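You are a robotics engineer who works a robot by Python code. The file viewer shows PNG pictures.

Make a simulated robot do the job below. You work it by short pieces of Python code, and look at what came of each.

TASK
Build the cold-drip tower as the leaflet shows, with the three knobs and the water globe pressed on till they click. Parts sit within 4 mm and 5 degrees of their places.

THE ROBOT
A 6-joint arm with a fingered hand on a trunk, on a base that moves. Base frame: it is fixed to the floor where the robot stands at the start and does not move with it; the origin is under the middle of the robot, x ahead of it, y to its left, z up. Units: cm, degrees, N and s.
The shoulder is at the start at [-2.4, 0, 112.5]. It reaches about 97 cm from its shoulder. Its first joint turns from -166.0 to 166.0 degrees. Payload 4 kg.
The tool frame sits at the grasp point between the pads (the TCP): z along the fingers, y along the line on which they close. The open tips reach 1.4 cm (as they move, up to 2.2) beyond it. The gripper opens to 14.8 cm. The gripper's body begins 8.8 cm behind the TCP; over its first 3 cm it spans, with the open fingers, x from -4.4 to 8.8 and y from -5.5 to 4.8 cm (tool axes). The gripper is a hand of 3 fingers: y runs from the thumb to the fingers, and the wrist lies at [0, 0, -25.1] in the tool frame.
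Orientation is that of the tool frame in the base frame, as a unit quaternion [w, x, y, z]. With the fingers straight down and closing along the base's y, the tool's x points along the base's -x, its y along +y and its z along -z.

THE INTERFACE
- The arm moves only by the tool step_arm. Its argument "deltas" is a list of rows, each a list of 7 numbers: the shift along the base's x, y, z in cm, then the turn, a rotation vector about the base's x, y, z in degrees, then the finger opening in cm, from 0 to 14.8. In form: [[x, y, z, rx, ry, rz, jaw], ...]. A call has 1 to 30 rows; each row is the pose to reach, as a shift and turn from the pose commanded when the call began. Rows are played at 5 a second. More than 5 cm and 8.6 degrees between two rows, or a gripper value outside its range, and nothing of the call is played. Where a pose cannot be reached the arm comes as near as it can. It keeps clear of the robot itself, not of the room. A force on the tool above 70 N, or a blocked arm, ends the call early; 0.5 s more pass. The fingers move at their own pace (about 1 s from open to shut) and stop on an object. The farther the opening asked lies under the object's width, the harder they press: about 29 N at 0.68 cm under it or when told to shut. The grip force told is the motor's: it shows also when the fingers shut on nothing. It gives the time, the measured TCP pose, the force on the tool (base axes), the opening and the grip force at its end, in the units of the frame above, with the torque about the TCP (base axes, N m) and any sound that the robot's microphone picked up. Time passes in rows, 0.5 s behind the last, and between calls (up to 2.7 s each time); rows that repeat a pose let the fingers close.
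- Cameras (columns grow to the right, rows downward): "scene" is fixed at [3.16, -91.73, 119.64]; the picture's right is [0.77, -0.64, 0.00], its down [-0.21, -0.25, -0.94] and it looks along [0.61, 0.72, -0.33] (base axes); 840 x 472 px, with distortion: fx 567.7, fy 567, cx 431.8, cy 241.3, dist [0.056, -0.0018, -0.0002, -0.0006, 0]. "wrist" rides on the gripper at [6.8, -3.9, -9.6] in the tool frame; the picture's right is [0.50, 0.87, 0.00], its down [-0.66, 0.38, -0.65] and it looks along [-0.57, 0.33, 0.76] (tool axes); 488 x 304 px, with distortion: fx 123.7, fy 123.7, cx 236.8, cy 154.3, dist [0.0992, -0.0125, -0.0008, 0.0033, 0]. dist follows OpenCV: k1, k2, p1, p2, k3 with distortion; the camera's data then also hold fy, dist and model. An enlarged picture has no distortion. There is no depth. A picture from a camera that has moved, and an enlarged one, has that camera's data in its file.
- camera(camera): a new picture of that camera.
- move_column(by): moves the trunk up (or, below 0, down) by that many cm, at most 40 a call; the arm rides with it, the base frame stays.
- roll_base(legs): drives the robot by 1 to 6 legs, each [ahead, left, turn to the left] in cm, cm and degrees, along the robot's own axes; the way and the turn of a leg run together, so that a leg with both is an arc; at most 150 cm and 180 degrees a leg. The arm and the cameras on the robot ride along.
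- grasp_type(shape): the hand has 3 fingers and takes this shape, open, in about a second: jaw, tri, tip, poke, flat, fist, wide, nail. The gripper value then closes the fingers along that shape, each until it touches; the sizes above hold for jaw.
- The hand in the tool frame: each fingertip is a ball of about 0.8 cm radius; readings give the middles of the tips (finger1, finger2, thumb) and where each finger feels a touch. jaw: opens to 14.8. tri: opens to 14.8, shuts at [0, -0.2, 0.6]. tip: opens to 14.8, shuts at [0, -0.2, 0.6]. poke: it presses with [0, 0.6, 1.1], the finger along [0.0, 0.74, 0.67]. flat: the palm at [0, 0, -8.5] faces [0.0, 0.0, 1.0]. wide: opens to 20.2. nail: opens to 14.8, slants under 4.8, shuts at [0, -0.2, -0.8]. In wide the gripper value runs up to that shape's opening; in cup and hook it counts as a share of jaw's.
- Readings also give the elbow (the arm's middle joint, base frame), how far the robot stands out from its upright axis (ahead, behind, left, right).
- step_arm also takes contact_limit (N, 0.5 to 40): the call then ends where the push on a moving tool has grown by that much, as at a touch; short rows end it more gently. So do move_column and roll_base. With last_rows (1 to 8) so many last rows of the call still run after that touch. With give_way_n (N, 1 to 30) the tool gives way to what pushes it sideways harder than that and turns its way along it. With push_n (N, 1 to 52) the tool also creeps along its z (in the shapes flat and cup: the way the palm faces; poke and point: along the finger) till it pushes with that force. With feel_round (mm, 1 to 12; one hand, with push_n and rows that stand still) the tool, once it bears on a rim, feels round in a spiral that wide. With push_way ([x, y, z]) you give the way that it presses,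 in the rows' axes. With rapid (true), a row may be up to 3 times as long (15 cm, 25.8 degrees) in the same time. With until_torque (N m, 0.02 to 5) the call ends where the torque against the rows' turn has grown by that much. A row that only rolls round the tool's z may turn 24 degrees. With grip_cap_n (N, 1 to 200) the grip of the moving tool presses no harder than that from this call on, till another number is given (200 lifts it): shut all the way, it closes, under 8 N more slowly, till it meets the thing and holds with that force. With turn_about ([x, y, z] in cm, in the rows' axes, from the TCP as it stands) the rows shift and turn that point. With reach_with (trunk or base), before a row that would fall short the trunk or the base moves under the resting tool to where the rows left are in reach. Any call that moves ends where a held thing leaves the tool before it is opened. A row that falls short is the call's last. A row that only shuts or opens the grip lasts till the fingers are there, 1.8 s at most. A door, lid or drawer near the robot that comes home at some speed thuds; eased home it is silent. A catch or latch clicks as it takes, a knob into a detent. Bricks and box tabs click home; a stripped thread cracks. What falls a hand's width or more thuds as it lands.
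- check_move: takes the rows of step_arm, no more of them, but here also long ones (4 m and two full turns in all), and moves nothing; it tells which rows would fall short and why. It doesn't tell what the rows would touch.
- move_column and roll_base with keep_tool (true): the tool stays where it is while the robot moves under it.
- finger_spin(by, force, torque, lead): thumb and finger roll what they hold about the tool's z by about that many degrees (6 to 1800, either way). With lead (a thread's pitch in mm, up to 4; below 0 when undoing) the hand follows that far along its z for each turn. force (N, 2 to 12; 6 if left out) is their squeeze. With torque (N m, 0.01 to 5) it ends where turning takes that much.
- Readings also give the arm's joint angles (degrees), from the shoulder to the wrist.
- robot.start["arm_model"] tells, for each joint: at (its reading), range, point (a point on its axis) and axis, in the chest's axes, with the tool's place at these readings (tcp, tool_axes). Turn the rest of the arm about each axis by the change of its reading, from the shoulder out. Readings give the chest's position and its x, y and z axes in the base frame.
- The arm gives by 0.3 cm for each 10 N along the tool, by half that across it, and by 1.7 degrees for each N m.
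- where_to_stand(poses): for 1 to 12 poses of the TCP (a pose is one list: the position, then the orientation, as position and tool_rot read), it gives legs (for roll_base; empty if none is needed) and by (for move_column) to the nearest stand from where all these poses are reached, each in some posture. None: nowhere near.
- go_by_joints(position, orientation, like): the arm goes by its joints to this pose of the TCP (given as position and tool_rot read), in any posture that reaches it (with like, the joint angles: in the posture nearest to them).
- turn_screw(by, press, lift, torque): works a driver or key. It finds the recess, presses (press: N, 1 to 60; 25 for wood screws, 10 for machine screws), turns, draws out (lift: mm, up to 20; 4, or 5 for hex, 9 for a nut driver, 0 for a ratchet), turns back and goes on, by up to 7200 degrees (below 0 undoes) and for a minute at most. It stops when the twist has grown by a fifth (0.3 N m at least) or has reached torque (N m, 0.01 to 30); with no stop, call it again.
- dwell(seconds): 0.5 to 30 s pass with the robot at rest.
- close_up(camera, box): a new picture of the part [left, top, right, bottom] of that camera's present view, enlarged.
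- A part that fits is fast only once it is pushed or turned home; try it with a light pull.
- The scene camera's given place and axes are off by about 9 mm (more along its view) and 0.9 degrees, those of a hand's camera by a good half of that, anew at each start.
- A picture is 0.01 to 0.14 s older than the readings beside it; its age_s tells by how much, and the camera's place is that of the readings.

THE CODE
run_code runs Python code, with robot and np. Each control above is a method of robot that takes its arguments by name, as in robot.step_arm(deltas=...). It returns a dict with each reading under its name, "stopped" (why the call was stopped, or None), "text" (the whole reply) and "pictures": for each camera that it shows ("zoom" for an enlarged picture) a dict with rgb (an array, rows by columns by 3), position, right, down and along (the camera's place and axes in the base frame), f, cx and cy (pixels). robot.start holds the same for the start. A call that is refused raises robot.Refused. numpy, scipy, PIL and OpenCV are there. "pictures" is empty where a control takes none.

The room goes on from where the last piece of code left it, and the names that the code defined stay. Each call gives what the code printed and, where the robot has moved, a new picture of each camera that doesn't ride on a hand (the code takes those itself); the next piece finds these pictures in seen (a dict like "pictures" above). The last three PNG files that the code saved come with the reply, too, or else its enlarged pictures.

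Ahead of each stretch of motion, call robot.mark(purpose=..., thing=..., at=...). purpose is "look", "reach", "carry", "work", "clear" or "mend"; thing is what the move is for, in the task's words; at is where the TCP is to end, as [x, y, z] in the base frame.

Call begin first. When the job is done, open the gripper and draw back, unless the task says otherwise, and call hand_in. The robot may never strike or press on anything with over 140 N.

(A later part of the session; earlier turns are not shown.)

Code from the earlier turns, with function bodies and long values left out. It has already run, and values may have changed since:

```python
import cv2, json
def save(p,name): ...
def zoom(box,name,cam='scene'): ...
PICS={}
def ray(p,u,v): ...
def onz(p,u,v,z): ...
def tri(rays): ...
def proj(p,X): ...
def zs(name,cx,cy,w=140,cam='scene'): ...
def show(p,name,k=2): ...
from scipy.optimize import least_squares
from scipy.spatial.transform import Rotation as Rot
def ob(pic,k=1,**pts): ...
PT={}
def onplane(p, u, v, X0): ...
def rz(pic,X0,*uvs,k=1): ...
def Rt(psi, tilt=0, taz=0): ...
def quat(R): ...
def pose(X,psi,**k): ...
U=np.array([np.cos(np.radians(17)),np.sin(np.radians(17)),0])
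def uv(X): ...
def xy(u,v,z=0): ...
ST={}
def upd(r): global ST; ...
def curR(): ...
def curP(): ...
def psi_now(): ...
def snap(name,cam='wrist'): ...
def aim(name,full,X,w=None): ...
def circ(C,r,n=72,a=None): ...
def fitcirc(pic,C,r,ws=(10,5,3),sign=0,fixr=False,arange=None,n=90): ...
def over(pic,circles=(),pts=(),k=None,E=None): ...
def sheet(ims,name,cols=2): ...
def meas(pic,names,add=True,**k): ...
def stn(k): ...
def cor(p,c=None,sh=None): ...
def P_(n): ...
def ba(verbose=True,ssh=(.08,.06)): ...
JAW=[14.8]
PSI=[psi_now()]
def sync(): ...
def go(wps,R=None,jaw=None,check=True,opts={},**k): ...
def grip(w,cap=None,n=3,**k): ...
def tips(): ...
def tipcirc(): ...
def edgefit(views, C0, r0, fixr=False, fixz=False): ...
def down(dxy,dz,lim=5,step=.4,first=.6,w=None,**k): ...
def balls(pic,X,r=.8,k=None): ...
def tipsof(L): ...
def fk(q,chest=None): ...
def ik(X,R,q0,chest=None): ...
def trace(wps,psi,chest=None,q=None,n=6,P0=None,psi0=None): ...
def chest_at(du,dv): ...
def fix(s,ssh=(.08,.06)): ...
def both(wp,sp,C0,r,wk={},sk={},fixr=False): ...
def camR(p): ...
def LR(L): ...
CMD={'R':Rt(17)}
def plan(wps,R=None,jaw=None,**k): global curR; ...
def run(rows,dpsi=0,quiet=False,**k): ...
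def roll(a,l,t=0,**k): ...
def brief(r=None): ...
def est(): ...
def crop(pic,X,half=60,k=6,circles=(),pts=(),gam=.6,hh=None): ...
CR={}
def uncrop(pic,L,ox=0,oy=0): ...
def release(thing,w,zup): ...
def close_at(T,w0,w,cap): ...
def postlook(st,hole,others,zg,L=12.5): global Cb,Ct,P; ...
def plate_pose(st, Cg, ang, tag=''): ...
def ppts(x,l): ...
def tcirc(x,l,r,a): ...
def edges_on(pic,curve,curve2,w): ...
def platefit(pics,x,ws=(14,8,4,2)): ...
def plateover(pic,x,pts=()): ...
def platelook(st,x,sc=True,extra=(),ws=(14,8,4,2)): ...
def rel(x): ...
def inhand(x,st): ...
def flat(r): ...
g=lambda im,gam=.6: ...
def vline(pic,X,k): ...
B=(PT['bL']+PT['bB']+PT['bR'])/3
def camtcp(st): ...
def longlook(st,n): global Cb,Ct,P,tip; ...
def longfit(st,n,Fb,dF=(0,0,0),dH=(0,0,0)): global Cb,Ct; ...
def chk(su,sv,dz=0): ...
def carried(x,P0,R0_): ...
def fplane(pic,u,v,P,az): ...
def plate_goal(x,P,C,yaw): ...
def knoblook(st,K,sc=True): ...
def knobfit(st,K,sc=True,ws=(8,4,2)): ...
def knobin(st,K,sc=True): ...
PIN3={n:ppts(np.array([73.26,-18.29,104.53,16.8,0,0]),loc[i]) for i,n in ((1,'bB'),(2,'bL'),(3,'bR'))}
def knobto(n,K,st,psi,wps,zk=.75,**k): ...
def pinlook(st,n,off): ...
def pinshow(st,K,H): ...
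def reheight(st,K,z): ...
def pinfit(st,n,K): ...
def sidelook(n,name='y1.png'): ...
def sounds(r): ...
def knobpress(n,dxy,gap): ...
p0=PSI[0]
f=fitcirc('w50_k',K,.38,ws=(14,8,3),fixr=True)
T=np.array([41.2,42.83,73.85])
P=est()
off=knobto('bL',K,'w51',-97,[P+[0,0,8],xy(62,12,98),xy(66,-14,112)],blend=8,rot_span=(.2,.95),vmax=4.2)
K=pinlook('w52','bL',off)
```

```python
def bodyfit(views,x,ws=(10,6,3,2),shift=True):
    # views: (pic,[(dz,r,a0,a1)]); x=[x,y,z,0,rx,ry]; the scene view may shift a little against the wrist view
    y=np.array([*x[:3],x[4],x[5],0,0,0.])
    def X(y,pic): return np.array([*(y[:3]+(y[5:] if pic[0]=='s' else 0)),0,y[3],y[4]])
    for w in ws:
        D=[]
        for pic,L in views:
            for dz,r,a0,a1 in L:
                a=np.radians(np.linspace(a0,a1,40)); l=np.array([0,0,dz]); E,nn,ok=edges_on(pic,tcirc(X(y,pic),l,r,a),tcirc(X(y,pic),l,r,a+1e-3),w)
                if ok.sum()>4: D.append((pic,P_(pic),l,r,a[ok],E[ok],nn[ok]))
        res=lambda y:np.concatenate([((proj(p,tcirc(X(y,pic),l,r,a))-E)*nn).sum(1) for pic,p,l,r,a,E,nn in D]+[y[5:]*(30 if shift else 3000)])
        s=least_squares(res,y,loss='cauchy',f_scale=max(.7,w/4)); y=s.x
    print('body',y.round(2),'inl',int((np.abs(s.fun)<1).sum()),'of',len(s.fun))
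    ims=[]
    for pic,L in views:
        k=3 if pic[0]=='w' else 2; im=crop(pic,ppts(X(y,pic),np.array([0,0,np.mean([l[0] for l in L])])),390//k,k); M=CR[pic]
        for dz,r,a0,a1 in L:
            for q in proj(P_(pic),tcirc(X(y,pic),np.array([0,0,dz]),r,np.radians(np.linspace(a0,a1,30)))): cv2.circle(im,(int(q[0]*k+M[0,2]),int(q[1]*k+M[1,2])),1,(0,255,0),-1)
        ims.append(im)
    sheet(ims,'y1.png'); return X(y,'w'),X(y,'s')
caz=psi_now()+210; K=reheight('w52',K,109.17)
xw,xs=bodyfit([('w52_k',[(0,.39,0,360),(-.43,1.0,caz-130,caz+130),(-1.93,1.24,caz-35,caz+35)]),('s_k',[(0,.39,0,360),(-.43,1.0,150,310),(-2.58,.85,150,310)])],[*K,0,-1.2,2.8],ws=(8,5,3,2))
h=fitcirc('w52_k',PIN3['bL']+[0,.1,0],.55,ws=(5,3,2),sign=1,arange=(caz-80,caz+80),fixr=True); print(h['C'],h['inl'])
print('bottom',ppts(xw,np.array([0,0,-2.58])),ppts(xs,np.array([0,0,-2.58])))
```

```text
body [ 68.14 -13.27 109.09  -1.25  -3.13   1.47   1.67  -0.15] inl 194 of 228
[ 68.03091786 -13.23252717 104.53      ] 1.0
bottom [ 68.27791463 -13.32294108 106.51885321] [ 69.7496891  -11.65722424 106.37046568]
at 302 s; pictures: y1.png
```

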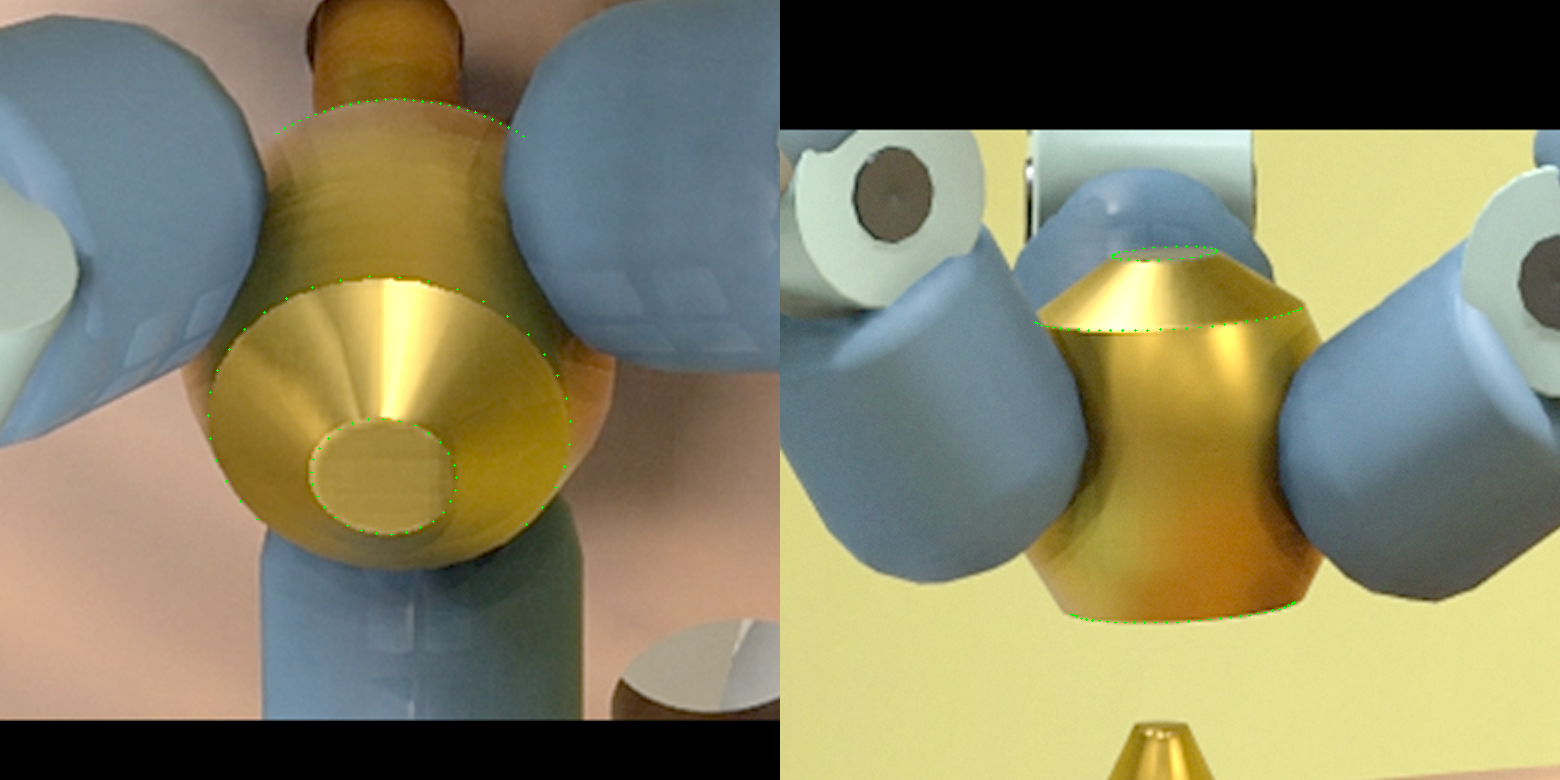

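```python
w=JAW[0]; P=est(); rv=[1.2,3.0,0]
rows=[[-.05,.02,-.15,.6,1.5,0,w],[-.09,.04,-.4,*rv,w]]+[[-.09,.04,-z,*rv,w] for z in (.7,1.05,1.4,1.75,2.1)]
r=run(rows,contact_limit=5); P1=est(); print('went',(P1-P).round(2),sounds(r))
if P[2]-P1[2]>1.7:
    robot.mark(purpose='work',thing='knob',at=[float(P1[0]),float(P1[1]),float(P1[2]-.2)])
    r=down([0,0],.95,lim=18,first=.3,step=.17); print('pressed',(est()-P1).round(2),sounds(r))
sidelook('bL')
```

```text
t 303.8 P [68.16, -13.27, 106.35] psi -97.2 zax [-0.05  0.02] F [0.4, -1.3, -0.2] M [0.01, -0.01, -0.01] w 2.97 gf 22.6 stopped None
   touch : [[1.09, 0.53, 0.18], [-1.09, 0.55, 0.18], [-0.07, -1.25, 0.4]]
went [-0.11  0.09 -2.06] []
t 305.4 P [68.07, -13.38, 106.02] psi -97.4 zax [-0.049  0.016] F [-0.2, 1.1, 13.8] M [-0.07, 0.02, 0.0] w 3.09 gf 21.8 stopped None
   touch : [[0.73, 0.65, 0.2], [-1.21, 0.5, 0.3], [-0.19, -1.35, 0.18]]
   heard : snap
pressed [ 0.    0.01 -0.39] ['heard: snap']
at 305 s; pictures: scene, y1.png
```

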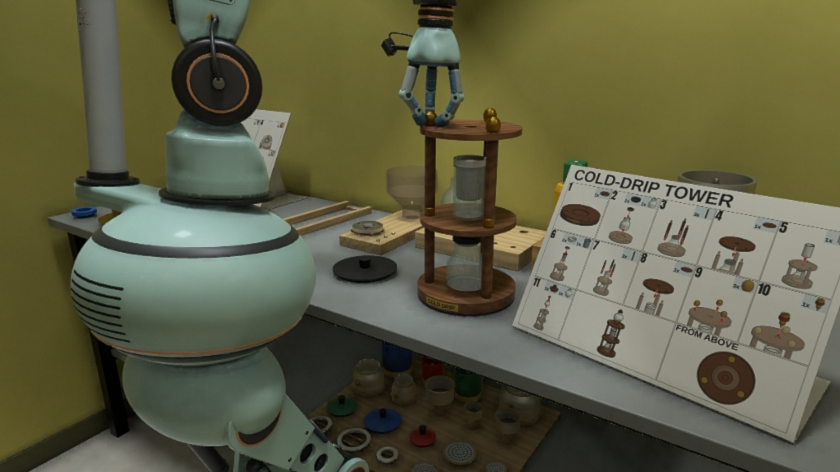

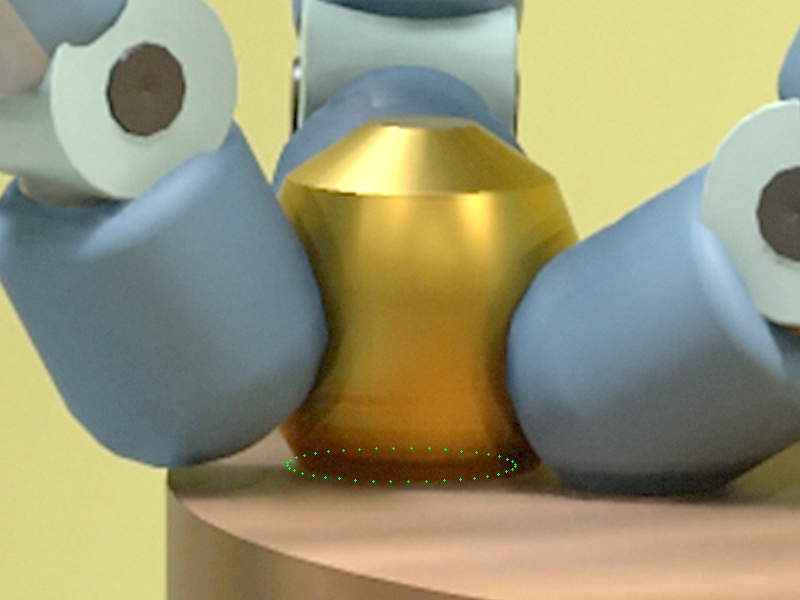

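```python
w=JAW[0]; r=run([[0,0,z,0,0,0,w] for z in (.35,.65,.85,.97,.97,.97)]); print(est(),sounds(r)); sidelook('bL')
```

```text
t 306.7 P [68.21, -13.34, 106.45] psi -97.2 zax [-0.05   0.017] F [-0.4, -0.1, -3.3] M [0.0, -0.05, 0.01] w 3.03 gf 21.9 stopped None
   mean force : [0.64, -0.26, -2.69]
   touch : [[0.92, 0.62, 0.14], [-1.04, 0.61, 0.28], [-0.12, -1.34, 0.21]]
[ 68.23998778 -13.29203055 106.35460778] []
at 307 s; pictures: scene, y1.png
```

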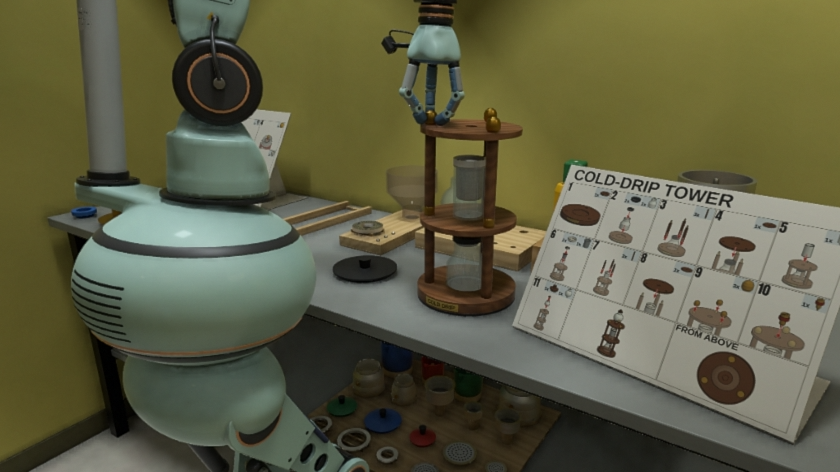

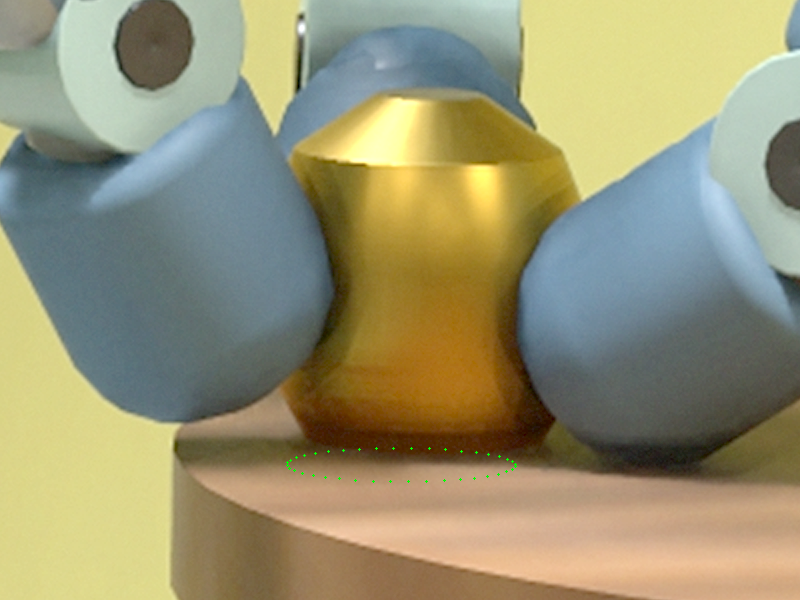

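```python
G=np.array([96.5,9.1,82.5])
print([k for k in PICS if 'globe' in k or 'valve' in k or 'neck' in k])
def big(n,k=1.6):
    im=PICS[n]['rgb']; im=(255*np.clip(im/np.percentile(im,99.5),0,1)**.7).astype(np.uint8); return cv2.resize(im,None,fx=k,fy=k,interpolation=cv2.INTER_CUBIC)
sheet([big('w39_globe',2),big('w24_globe',2),big('w19_globe',2),big('w6_globe',2),big('w28_globe',2),big('s_posttop',1)],'a.png')
r=robot.close_up(camera='scene',box=[735,292,825,365]); A=r['pictures']['zoom']['rgb']; r=robot.close_up(camera='scene',box=[520,275,640,362]); sheet([A,r['pictures']['zoom']['rgb']],'b.png')
```

```text
['w6_valve', 'w6_globe', 'w18_valve', 'w19_globe', 'w24_valve', 'w24_globe', 'w28_globe', 'w28_valve', 'w28_neck', 'w30_valve', 's_globe30', 'w39_globe']
at 307 s; pictures: a.png, b.png
```

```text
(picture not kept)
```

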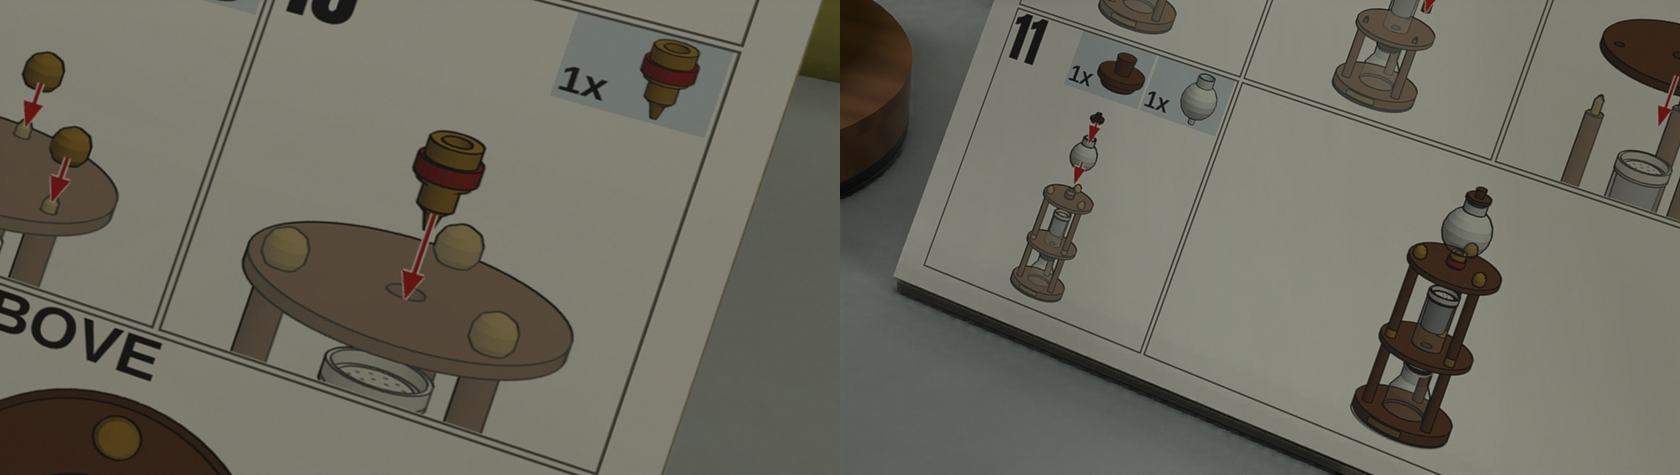

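```python
def tl(L,ox,oy,k=2): return [((u-ox+.5)/k-.5,(v-oy+.5)/k-.5) for u,v in L]
V_=[('w39_globe',tl([(467,425),(530,462),(585,445),(613,402),(560,366),(500,380)],0,0)),
('w24_globe',tl([(1413,340),(1490,451),(1600,418),(1707,215),(1625,111),(1500,170)],976,0)),
('w19_globe',tl([(574,1070),(620,1105),(750,1062),(850,985),(915,880),(640,950)],0,616)),
('w6_globe',tl([(1460,1163),(1500,1200),(1560,1211),(1520,1100),(1600,1085)],976,616)),
('w28_globe',tl([(730,1605),(650,1546),(560,1578),(690,1683),(620,1715)],0,1232)),
('s_posttop',tl([(1249,1423),(1356,1428),(1275,1416)],976,1232,1))]
Cn,rn,e_=edgefit(V_,[96.5,9.1,86.3],2.1); print('neck top',Cn,uv(Cn),rn,e_)
Xs,d=tri([ray(P_(n),*tl([q],ox,oy)[0]) for n,q,ox,oy in [('w39_globe',(468,186),0,0),('w24_globe',(1347,263),976,0),('w6_globe',(1437,759),976,616),('w28_globe',(443,1430),0,1232)]]); print('stem hole',Xs,np.round(d,2))
# body as a sphere, from silhouettes
S_=[('w39_globe',tl([(356,270),(500,132),(641,255),(400,372),(400,170),(600,175)],0,0)),('w24_globe',tl([(1187,320),(1360,518),(1260,470),(1240,170),(1480,490)],976,0)),('w6_globe',tl([(1277,875),(1490,691),(1340,745),(1320,1010)],976,616)),('w28_globe',tl([(309,1500),(530,1296),(717,1460),(380,1365),(660,1340)],0,1232))]
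R_=[ray(P_(n),*q) for n,L in S_ for q in L]
so=least_squares(lambda y:[np.linalg.norm(np.cross(y[:3]-o,d))-y[3] for o,d in R_],[96.5,9.1,80,4.2]); print(so.x,np.round(so.fun,2))
PT['globe']=np.array(Cn)
# the wall: foot line as seen over the bench's back edge is not visible; use the shadow-free distance from earlier
print(uv(PT['valve']))
sheet([crop('w6_valve',PT['valve']-[0,0,1],100,3,[(PT['valve'],1.5),(PT['valve']-[0,0,1.2],1.72),(PT['valve']-[0,0,2.78],1.72)]),crop('w18_valve',PT['valve']-[0,0,1],130,3,[(PT['valve'],1.5),(PT['valve']-[0,0,1.2],1.72),(PT['valve']-[0,0,2.78],1.72)]),crop('w30_valve',PT['valve']-[0,0,1],100,3,[(PT['valve'],1.5),(PT['valve']-[0,0,1.2],1.72),(PT['valve']-[0,0,2.78],1.72)]),crop('w24_valve',PT['valve']-[0,0,1],100,3,[(PT['valve'],1.5),(PT['valve']-[0,0,1.2],1.72),(PT['valve']-[0,0,2.78],1.72)])],'a.png')
```

```text
neck top [96.537  9.258 86.742] [ 95.  -19.4  86.7] 2.204 1.02
stem hole [96.47087237  9.30657727 75.6448104 ] [0.08 0.1  0.09 0.05]
[96.55078976  9.31842503 80.08245741  4.62314717] [-0.03  0.14  0.1   0.02  0.06  0.1   0.06  0.07 -0.12 -0.4   0.11 -0.1
  0.09 -0.02 -0.16  0.11 -0.    0.08 -0.12  0.02]
[ 95.8 -28.9  78.6]
at 307 s; pictures: a.png
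```

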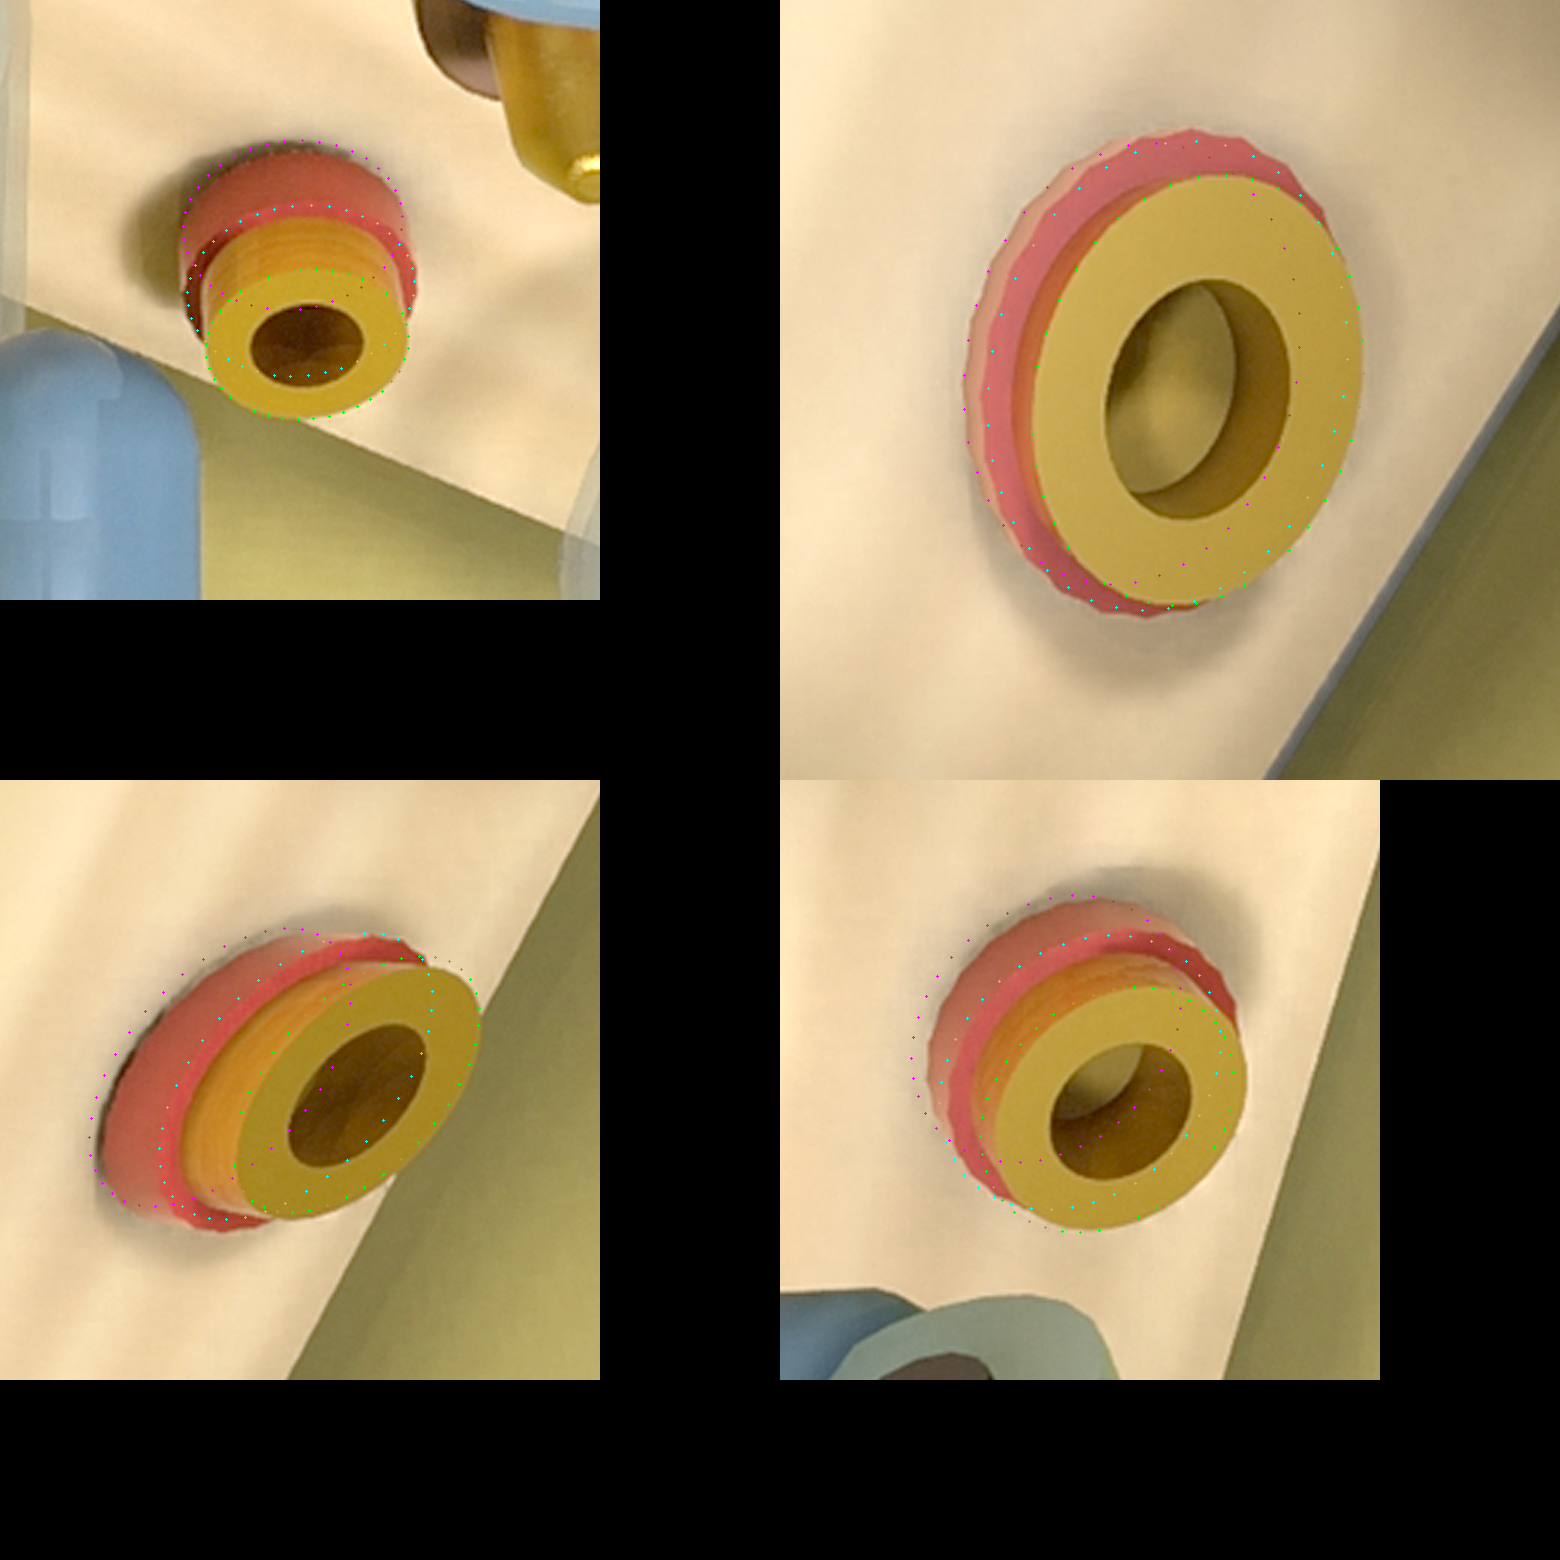

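```python
P=est(); robot.mark(purpose='clear',thing='knob',at=[float(P[0]),float(P[1]),111.5])
w=JAW[0]
r=run([[-.04,0,-.08,0,0,0,w],[-.04,0,-.08,0,0,0,4.4],[-.04,0,0,0,0,0,4.4]]+[[-.04,0,z,0,0,0,4.4] for z in (.8,2.3,4,5.2)]); print(ST['fingertips'],ST.get('touch'))
Vv=PT['valve']; RV=(39,Rt(39,3,17)); P=est()
robot.mark(purpose='reach',thing='valve',at=[float(Vv[0]),float(Vv[1]),78.8])
go([xy(74,-30,112),xy(90,-30,98)],RV,jaw=4.6,P0=P,blend=8,wmax=8.2)
print(ST['stands out'],ST['joint angles'])
aim('s_top','s0',np.array([*B[:2],104.]),140); save(PICS['s_top'],'a.png')
snap('w53'); aim('w53_v','w53',Vv-[0,0,1],82); aim('w53_g','w53',PT['globe']-[0,0,3],120); show(PICS['w53'],'b.png',3)
```

```text
t 309.1 P [67.93, -13.29, 111.6] psi -97.2 zax [-0.05   0.017] F [-0.6, 0.7, 0.3] M [-0.02, -0.01, 0.0] w 4.4 gf 0.1 stopped None
[[2.57, 1.46, 0.6], [-2.57, 1.49, 0.57], [0.01, -3.06, 0.58]] None
t 314.8 P [94.67, -2.38, 97.99] psi 38.9 zax [0.045 0.016] F [0.6, 0.1, 0.0] M [0.01, -0.03, -0.02] w 4.63 gf 0.1 stopped None
[59.8, 27.8, 34.2, 26.0] [16.9, 33.6, 0.0, 81.8, 3.7, 54.7, -130.4]
at 315 s; pictures: scene, a.png, b.png
```

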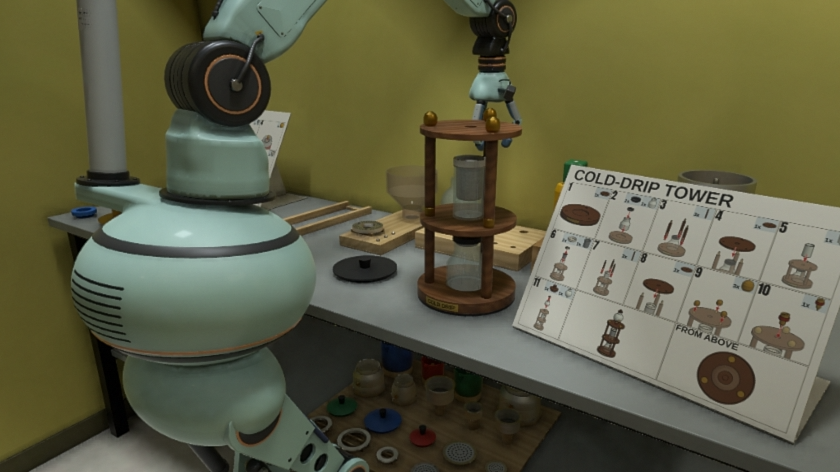

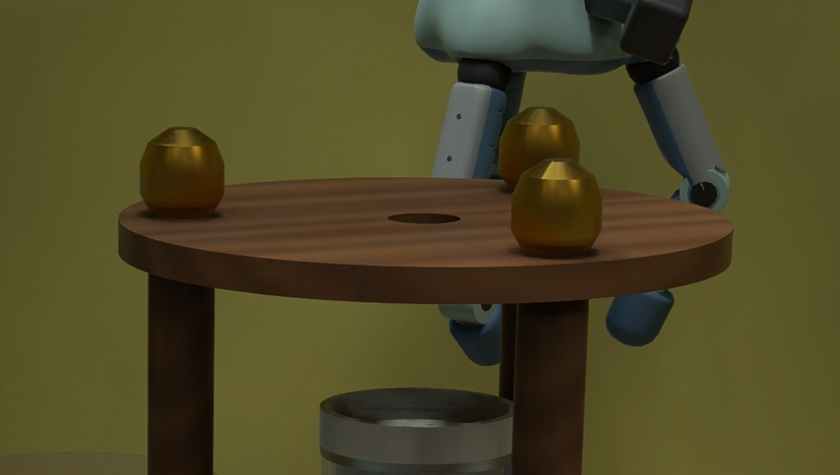

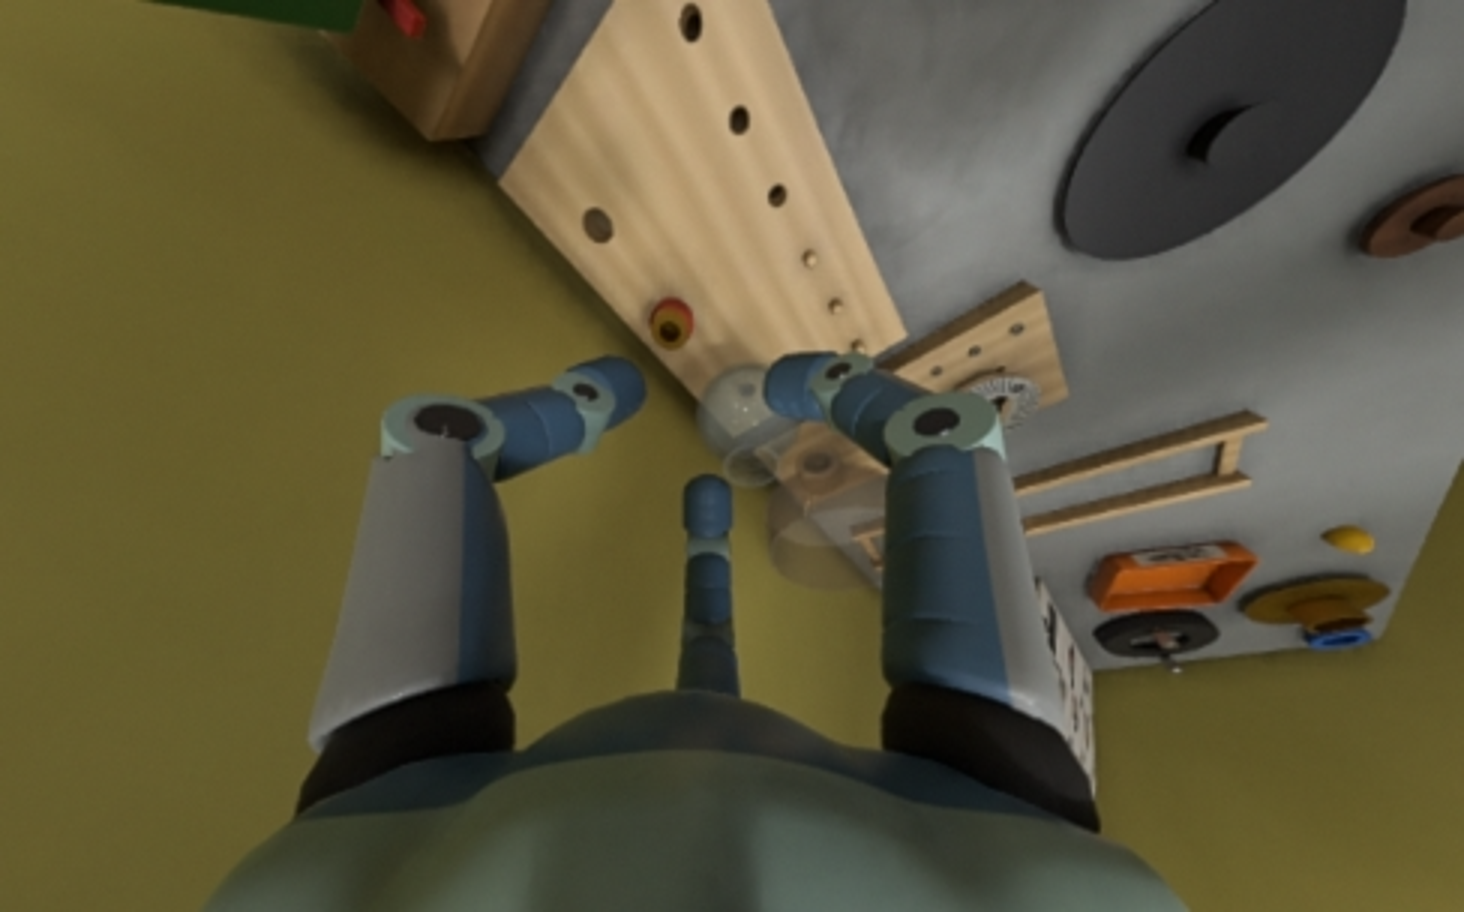

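```python
f=fitcirc('w53_v',Vv,1.5,ws=(8,4,2),fixr=True); print(f['C'],f['inl'],camtcp('w53'),est())
P=est(); T=np.array([Vv[0],Vv[1],82.0])
go([xy(95.3,-29.4,90),T],RV,P0=P,blend=5,vmax=3.2)
print(ST['stands out'],ST['joint angles'],est())
snap('w54'); aim('w54_v','w54',Vv-[0,0,.5],82); aim('w54_g','w54',PT['globe']-[0,0,4],140)
f=fitcirc('w54_v',Vv,1.5,ws=(14,8,4,2)); g=fitcirc('w54_v',f['C'],.83,ws=(6,3,2)); print(f['C'],f['r'],f['inl'],g['C'],g['r'],camtcp('w54'))
aim('s_v','s0',Vv+[0,0,2],100)
sheet([crop('w54_v',Vv-[0,0,.5],130,3,[(f['C'],f['r']),(g['C'],g['r'])]),cv2.resize(PICS['w54']['rgb'],None,fx=1.7,fy=1.7),PICS['s_v']['rgb'],big('w54_g',1.6)],'y1.png')
```

```text
[100.0659471    0.22475887  78.55649497] 0.9 [94.68160136 -2.57115244 97.85640343] [94.73812345 -2.49271077 97.90883796]
t 317.3 P [100.17, 0.52, 82.02] psi 38.8 zax [0.048 0.015] F [-0.1, 0.1, 0.9] M [-0.01, -0.01, 0.0] w 4.64 gf 0.0 stopped None
[65.9, 27.8, 34.2, 26.0] [13.7, 55.4, 0.0, 67.0, 3.4, 47.6, -127.4] [100.1881413    0.50255021  82.00142818]
[100.04970815   0.3118477   78.55649497] 1.4866482254514155 0.9333333333333333 [100.05062608   0.31503617  78.55649497] 0.8395247792314672 [100.15013175   0.48166434  81.92572813]
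at 317 s; pictures: scene, y1.png
```

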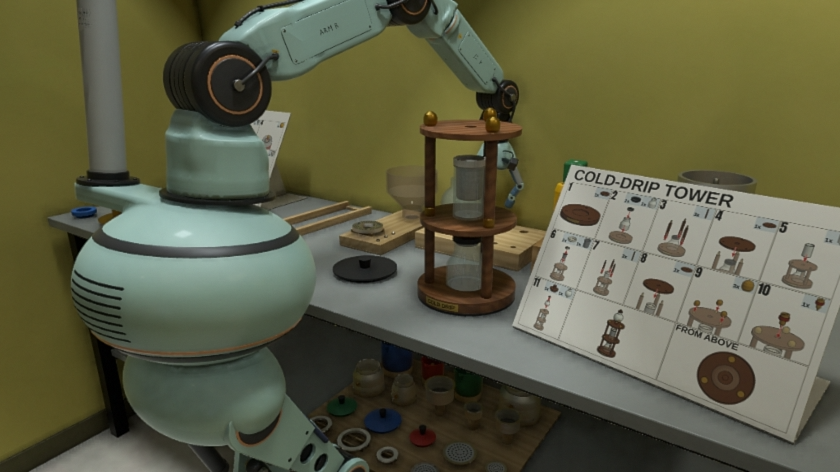

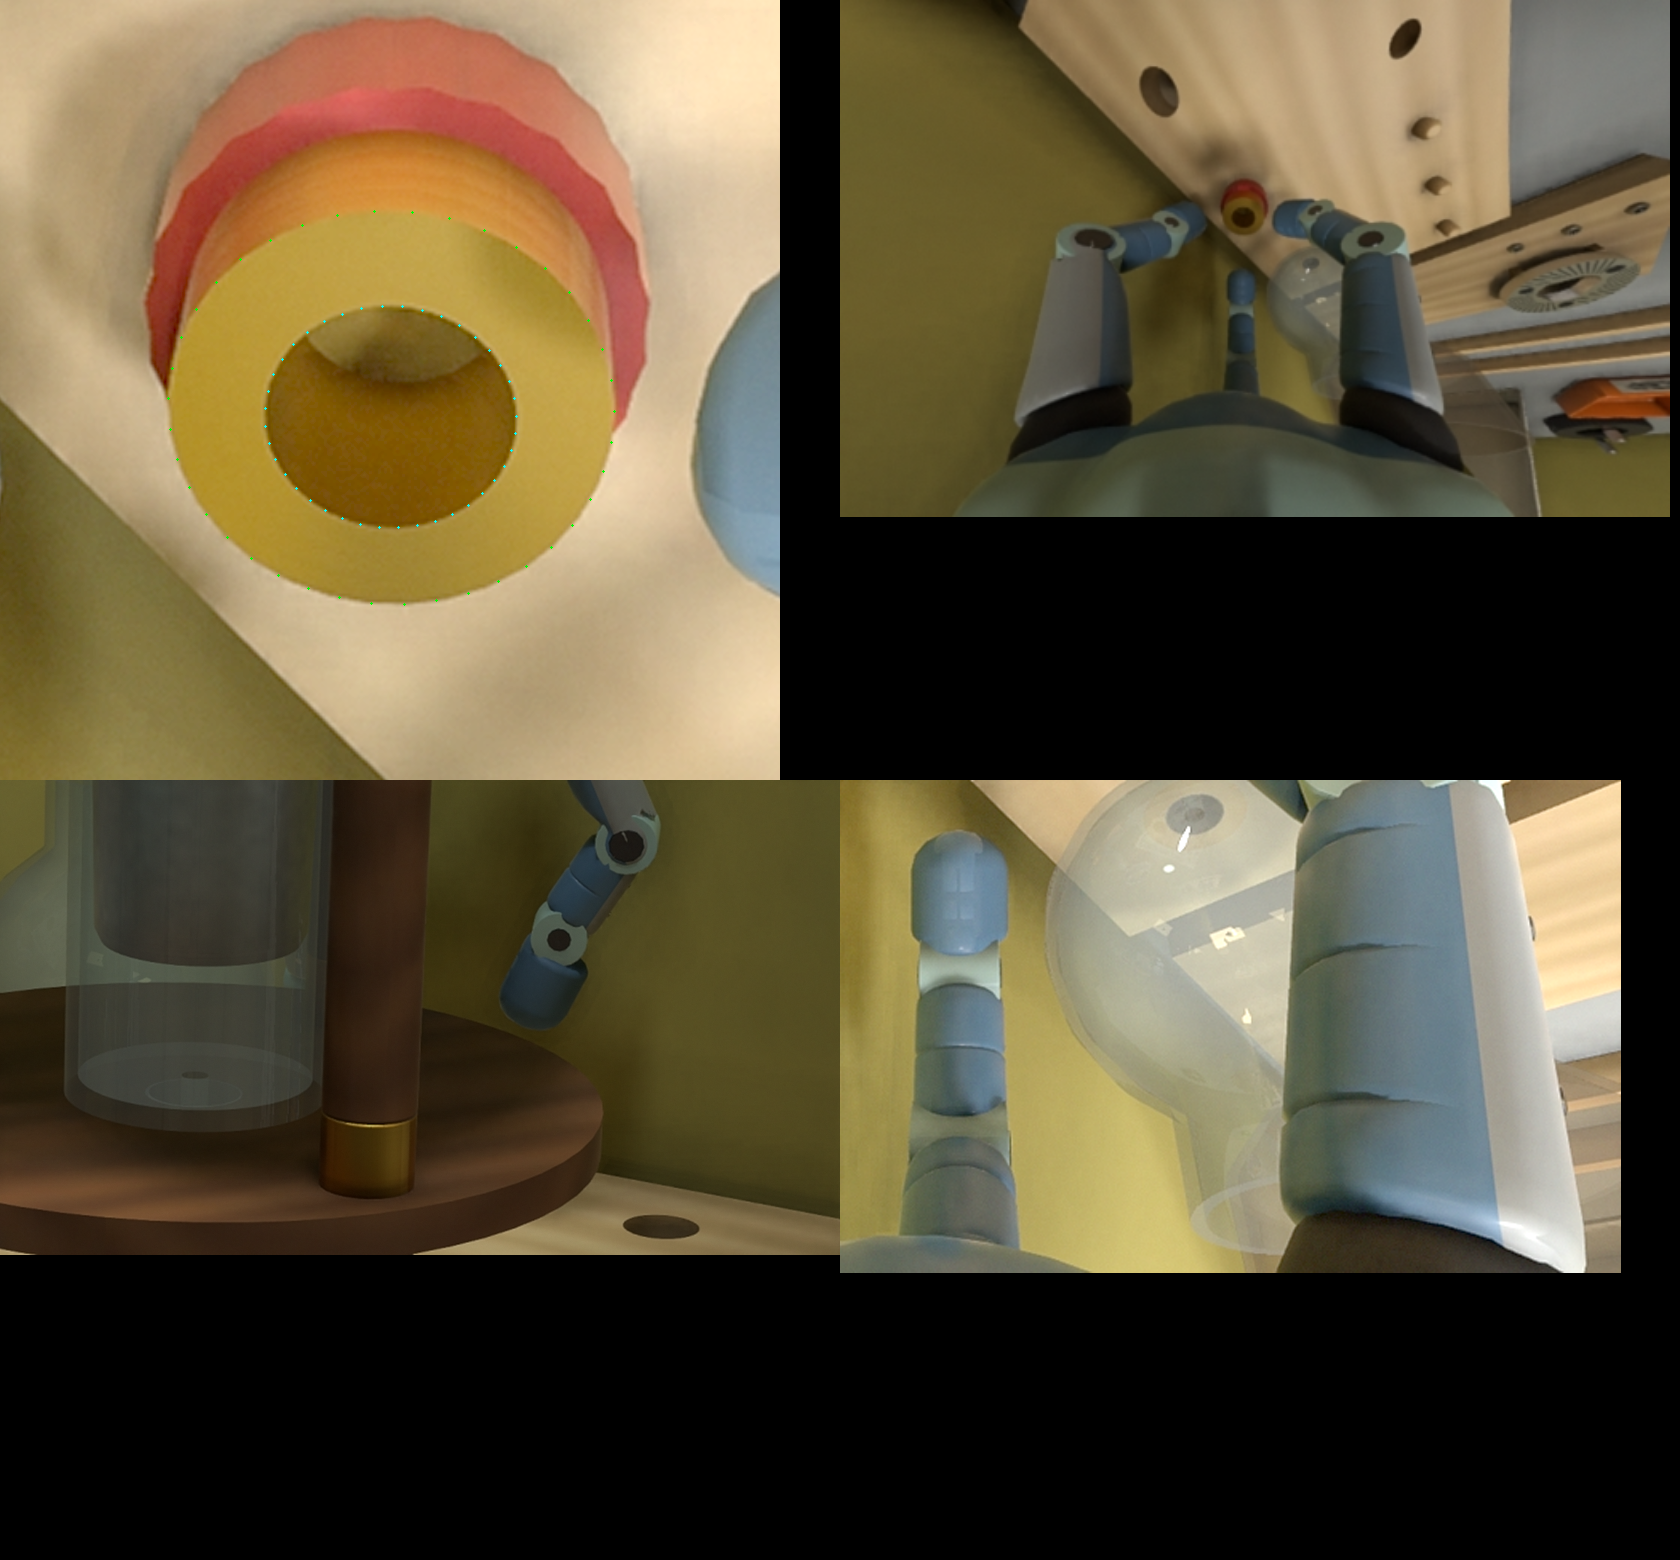

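```python
P=est(); T=np.array([100.05,.33,78.7])
r=go([T],RV,jaw=4.2,P0=P,vmax=1.2,acc=.6,vend=.4,opts=dict(contact_limit=4))
if not r['stopped']: close_at(T,3.8,1.8,12)
snap('w55'); aim('w55_v','w55',Vv-[0,0,.5],82)
f=fitcirc('w55_v',f['C'],1.49,ws=(14,8,4,2)); g=fitcirc('w55_v',f['C'],.84,ws=(6,3,2)); print(f['C'],f['r'],f['inl'],g['C'],g['r'],camtcp('w55'))
sheet([crop('w55_v',Vv-[0,0,.5],130,3,[(f['C'],f['r']),(g['C'],g['r'])]),cv2.resize(PICS['w55']['rgb'],None,fx=1.7,fy=1.7)],'y1.png')
```

```text
t 319.2 P [100.1, 0.47, 78.76] psi 38.9 zax [0.046 0.014] F [0.2, -0.3, -0.2] M [-0.01, 0.01, 0.02] w 4.27 gf 0.1 stopped None
trim [ 0.01  0.01 -0.01]
t 320.9 P [100.04, 0.4, 78.94] psi 38.7 zax [0.043 0.015] F [-1.7, 0.0, 3.3] M [0.0, 0.15, -0.01] w 2.83 gf 10.4 stopped None
   mean force : [-1.13, -0.16, 1.37]
   touch : [[1.6, 0.77, 1.17], [-1.17, 0.79, 0.54], [-0.1, -1.54, 0.51]]
[[1.66, 1.06, 0.56], [-1.77, 0.96, 0.51], [-0.07, -2.03, 0.52]] (array([-0.02, -0.03]), 2.0, array([0.56, 0.51, 0.52])) [100.03   0.32  78.89]
[100.12027292   0.41395477  78.55649497] 1.5091989091236895 0.7777777777777778 [100.11691651   0.4177576   78.55649497] 0.8519154619811532 [99.96133659  0.29173108 78.85637406]
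at 321 s; pictures: scene, y1.png
```

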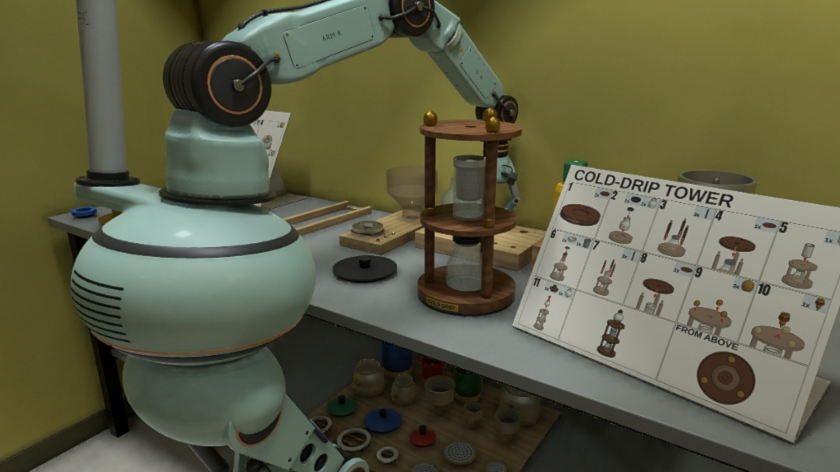

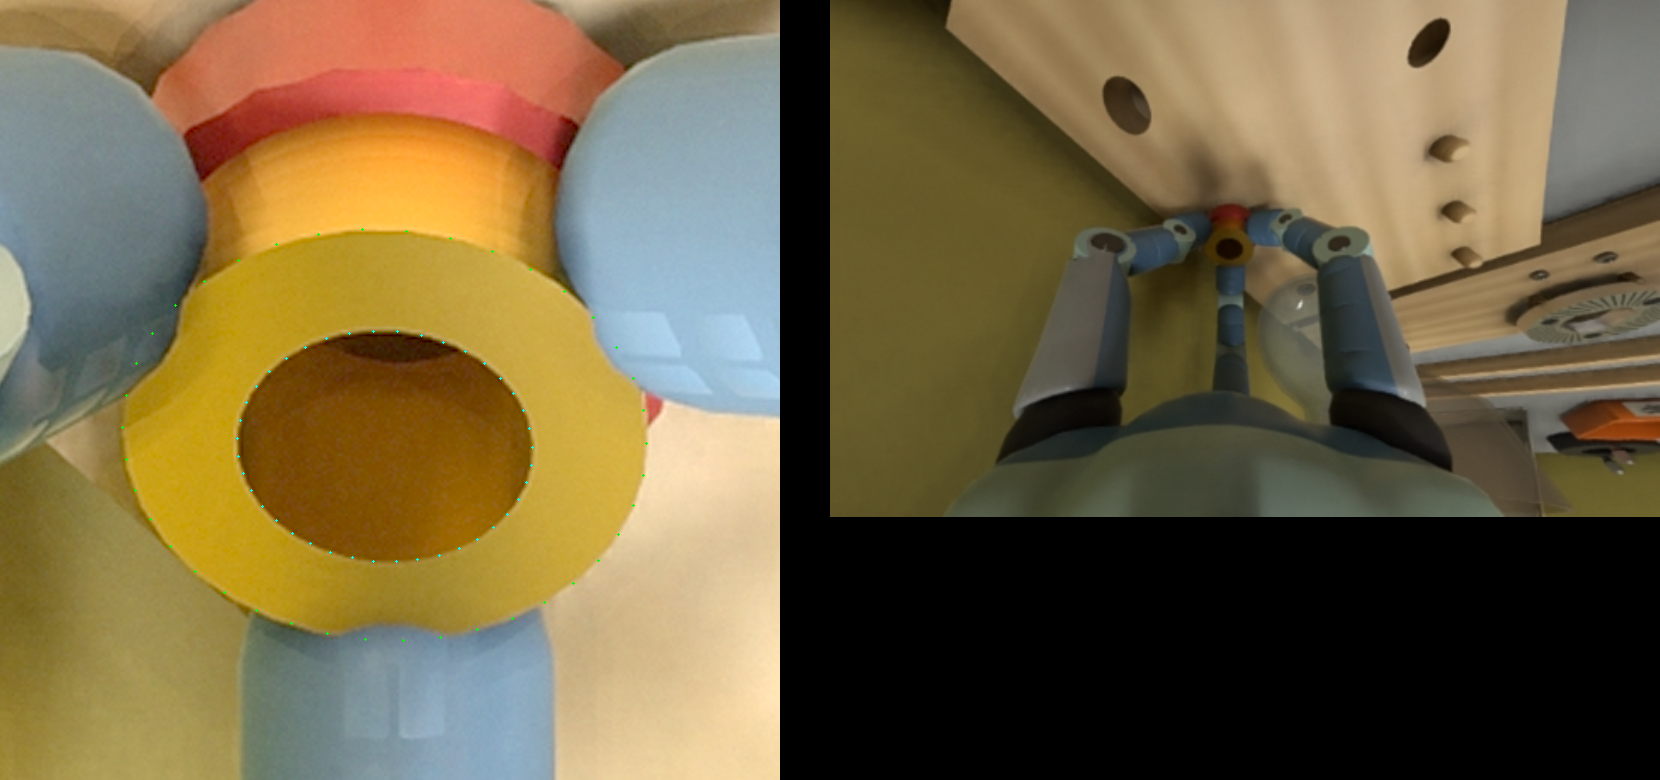

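```python
P=est(); dpsi=-43-PSI[0]; Rz=Rot.from_euler('z',dpsi,degrees=True); off=Rz.apply(f['C']-camtcp('w55'))*[.7,.7,1]; HC=np.array([73.27,-18.29,104.53])
T=np.array([HC[0]-off[0],HC[1]-off[1],112.4])
robot.mark(purpose='carry',thing='valve',at=[float(T[0]),float(T[1]),107.7])
go([P+[0,0,5.2]],(PSI[0],CMD['R']),P0=P,vmax=2,acc=.7,vend=1.6); P=est()
go([P+[0,0,4]-1.0*U,xy(89,-31,98),xy(77,-35,116.3),T+[0,0,3.8],T],(-43,Rz*CMD['R']),P0=P,blend=5,rot_span=(.25,1))
snap('w56'); Kv=camtcp('w56')+off; aim('w56_v','w56',Kv-[0,0,3],100); aim('s_v','s0',Kv-[0,0,3.5],100); print(Kv,est())
sheet([crop('w56_v',Kv-[0,0,2.5],130,3,[(Kv,1.5),(HC,1.07)]),crop('s_v',Kv-[0,0,3.7],200,2,[(Kv,1.5),(HC,1.07),(Kv-[0,0,2.79],1.5)],hh=230)],'y1.png')
```

```text
t 322.3 P [100.02, 0.3, 83.93] psi 38.9 zax [0.048 0.015] F [-0.3, -0.2, -1.5] M [0.01, 0.05, 0.02] w 2.73 gf 11.2 stopped None
   touch : [[1.5, 0.57, 1.04], [-1.13, 0.85, 0.48], [0.0, -1.53, 0.5]]
t 327.5 P [73.21, -17.99, 112.4] psi -42.7 zax [ 0.02  -0.048] F [-0.3, -0.4, -1.2] M [0.02, 0.0, 0.05] w 2.73 gf 12.1 stopped None
   touch : [[1.48, 0.68, 0.98], [-1.34, 0.67, 0.5], [0.09, -1.54, 0.47]]
[ 73.28588982 -18.01107381 111.98779705] [ 73.20125756 -18.02522651 112.36408684]
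at 327 s; pictures: scene, y1.png
```

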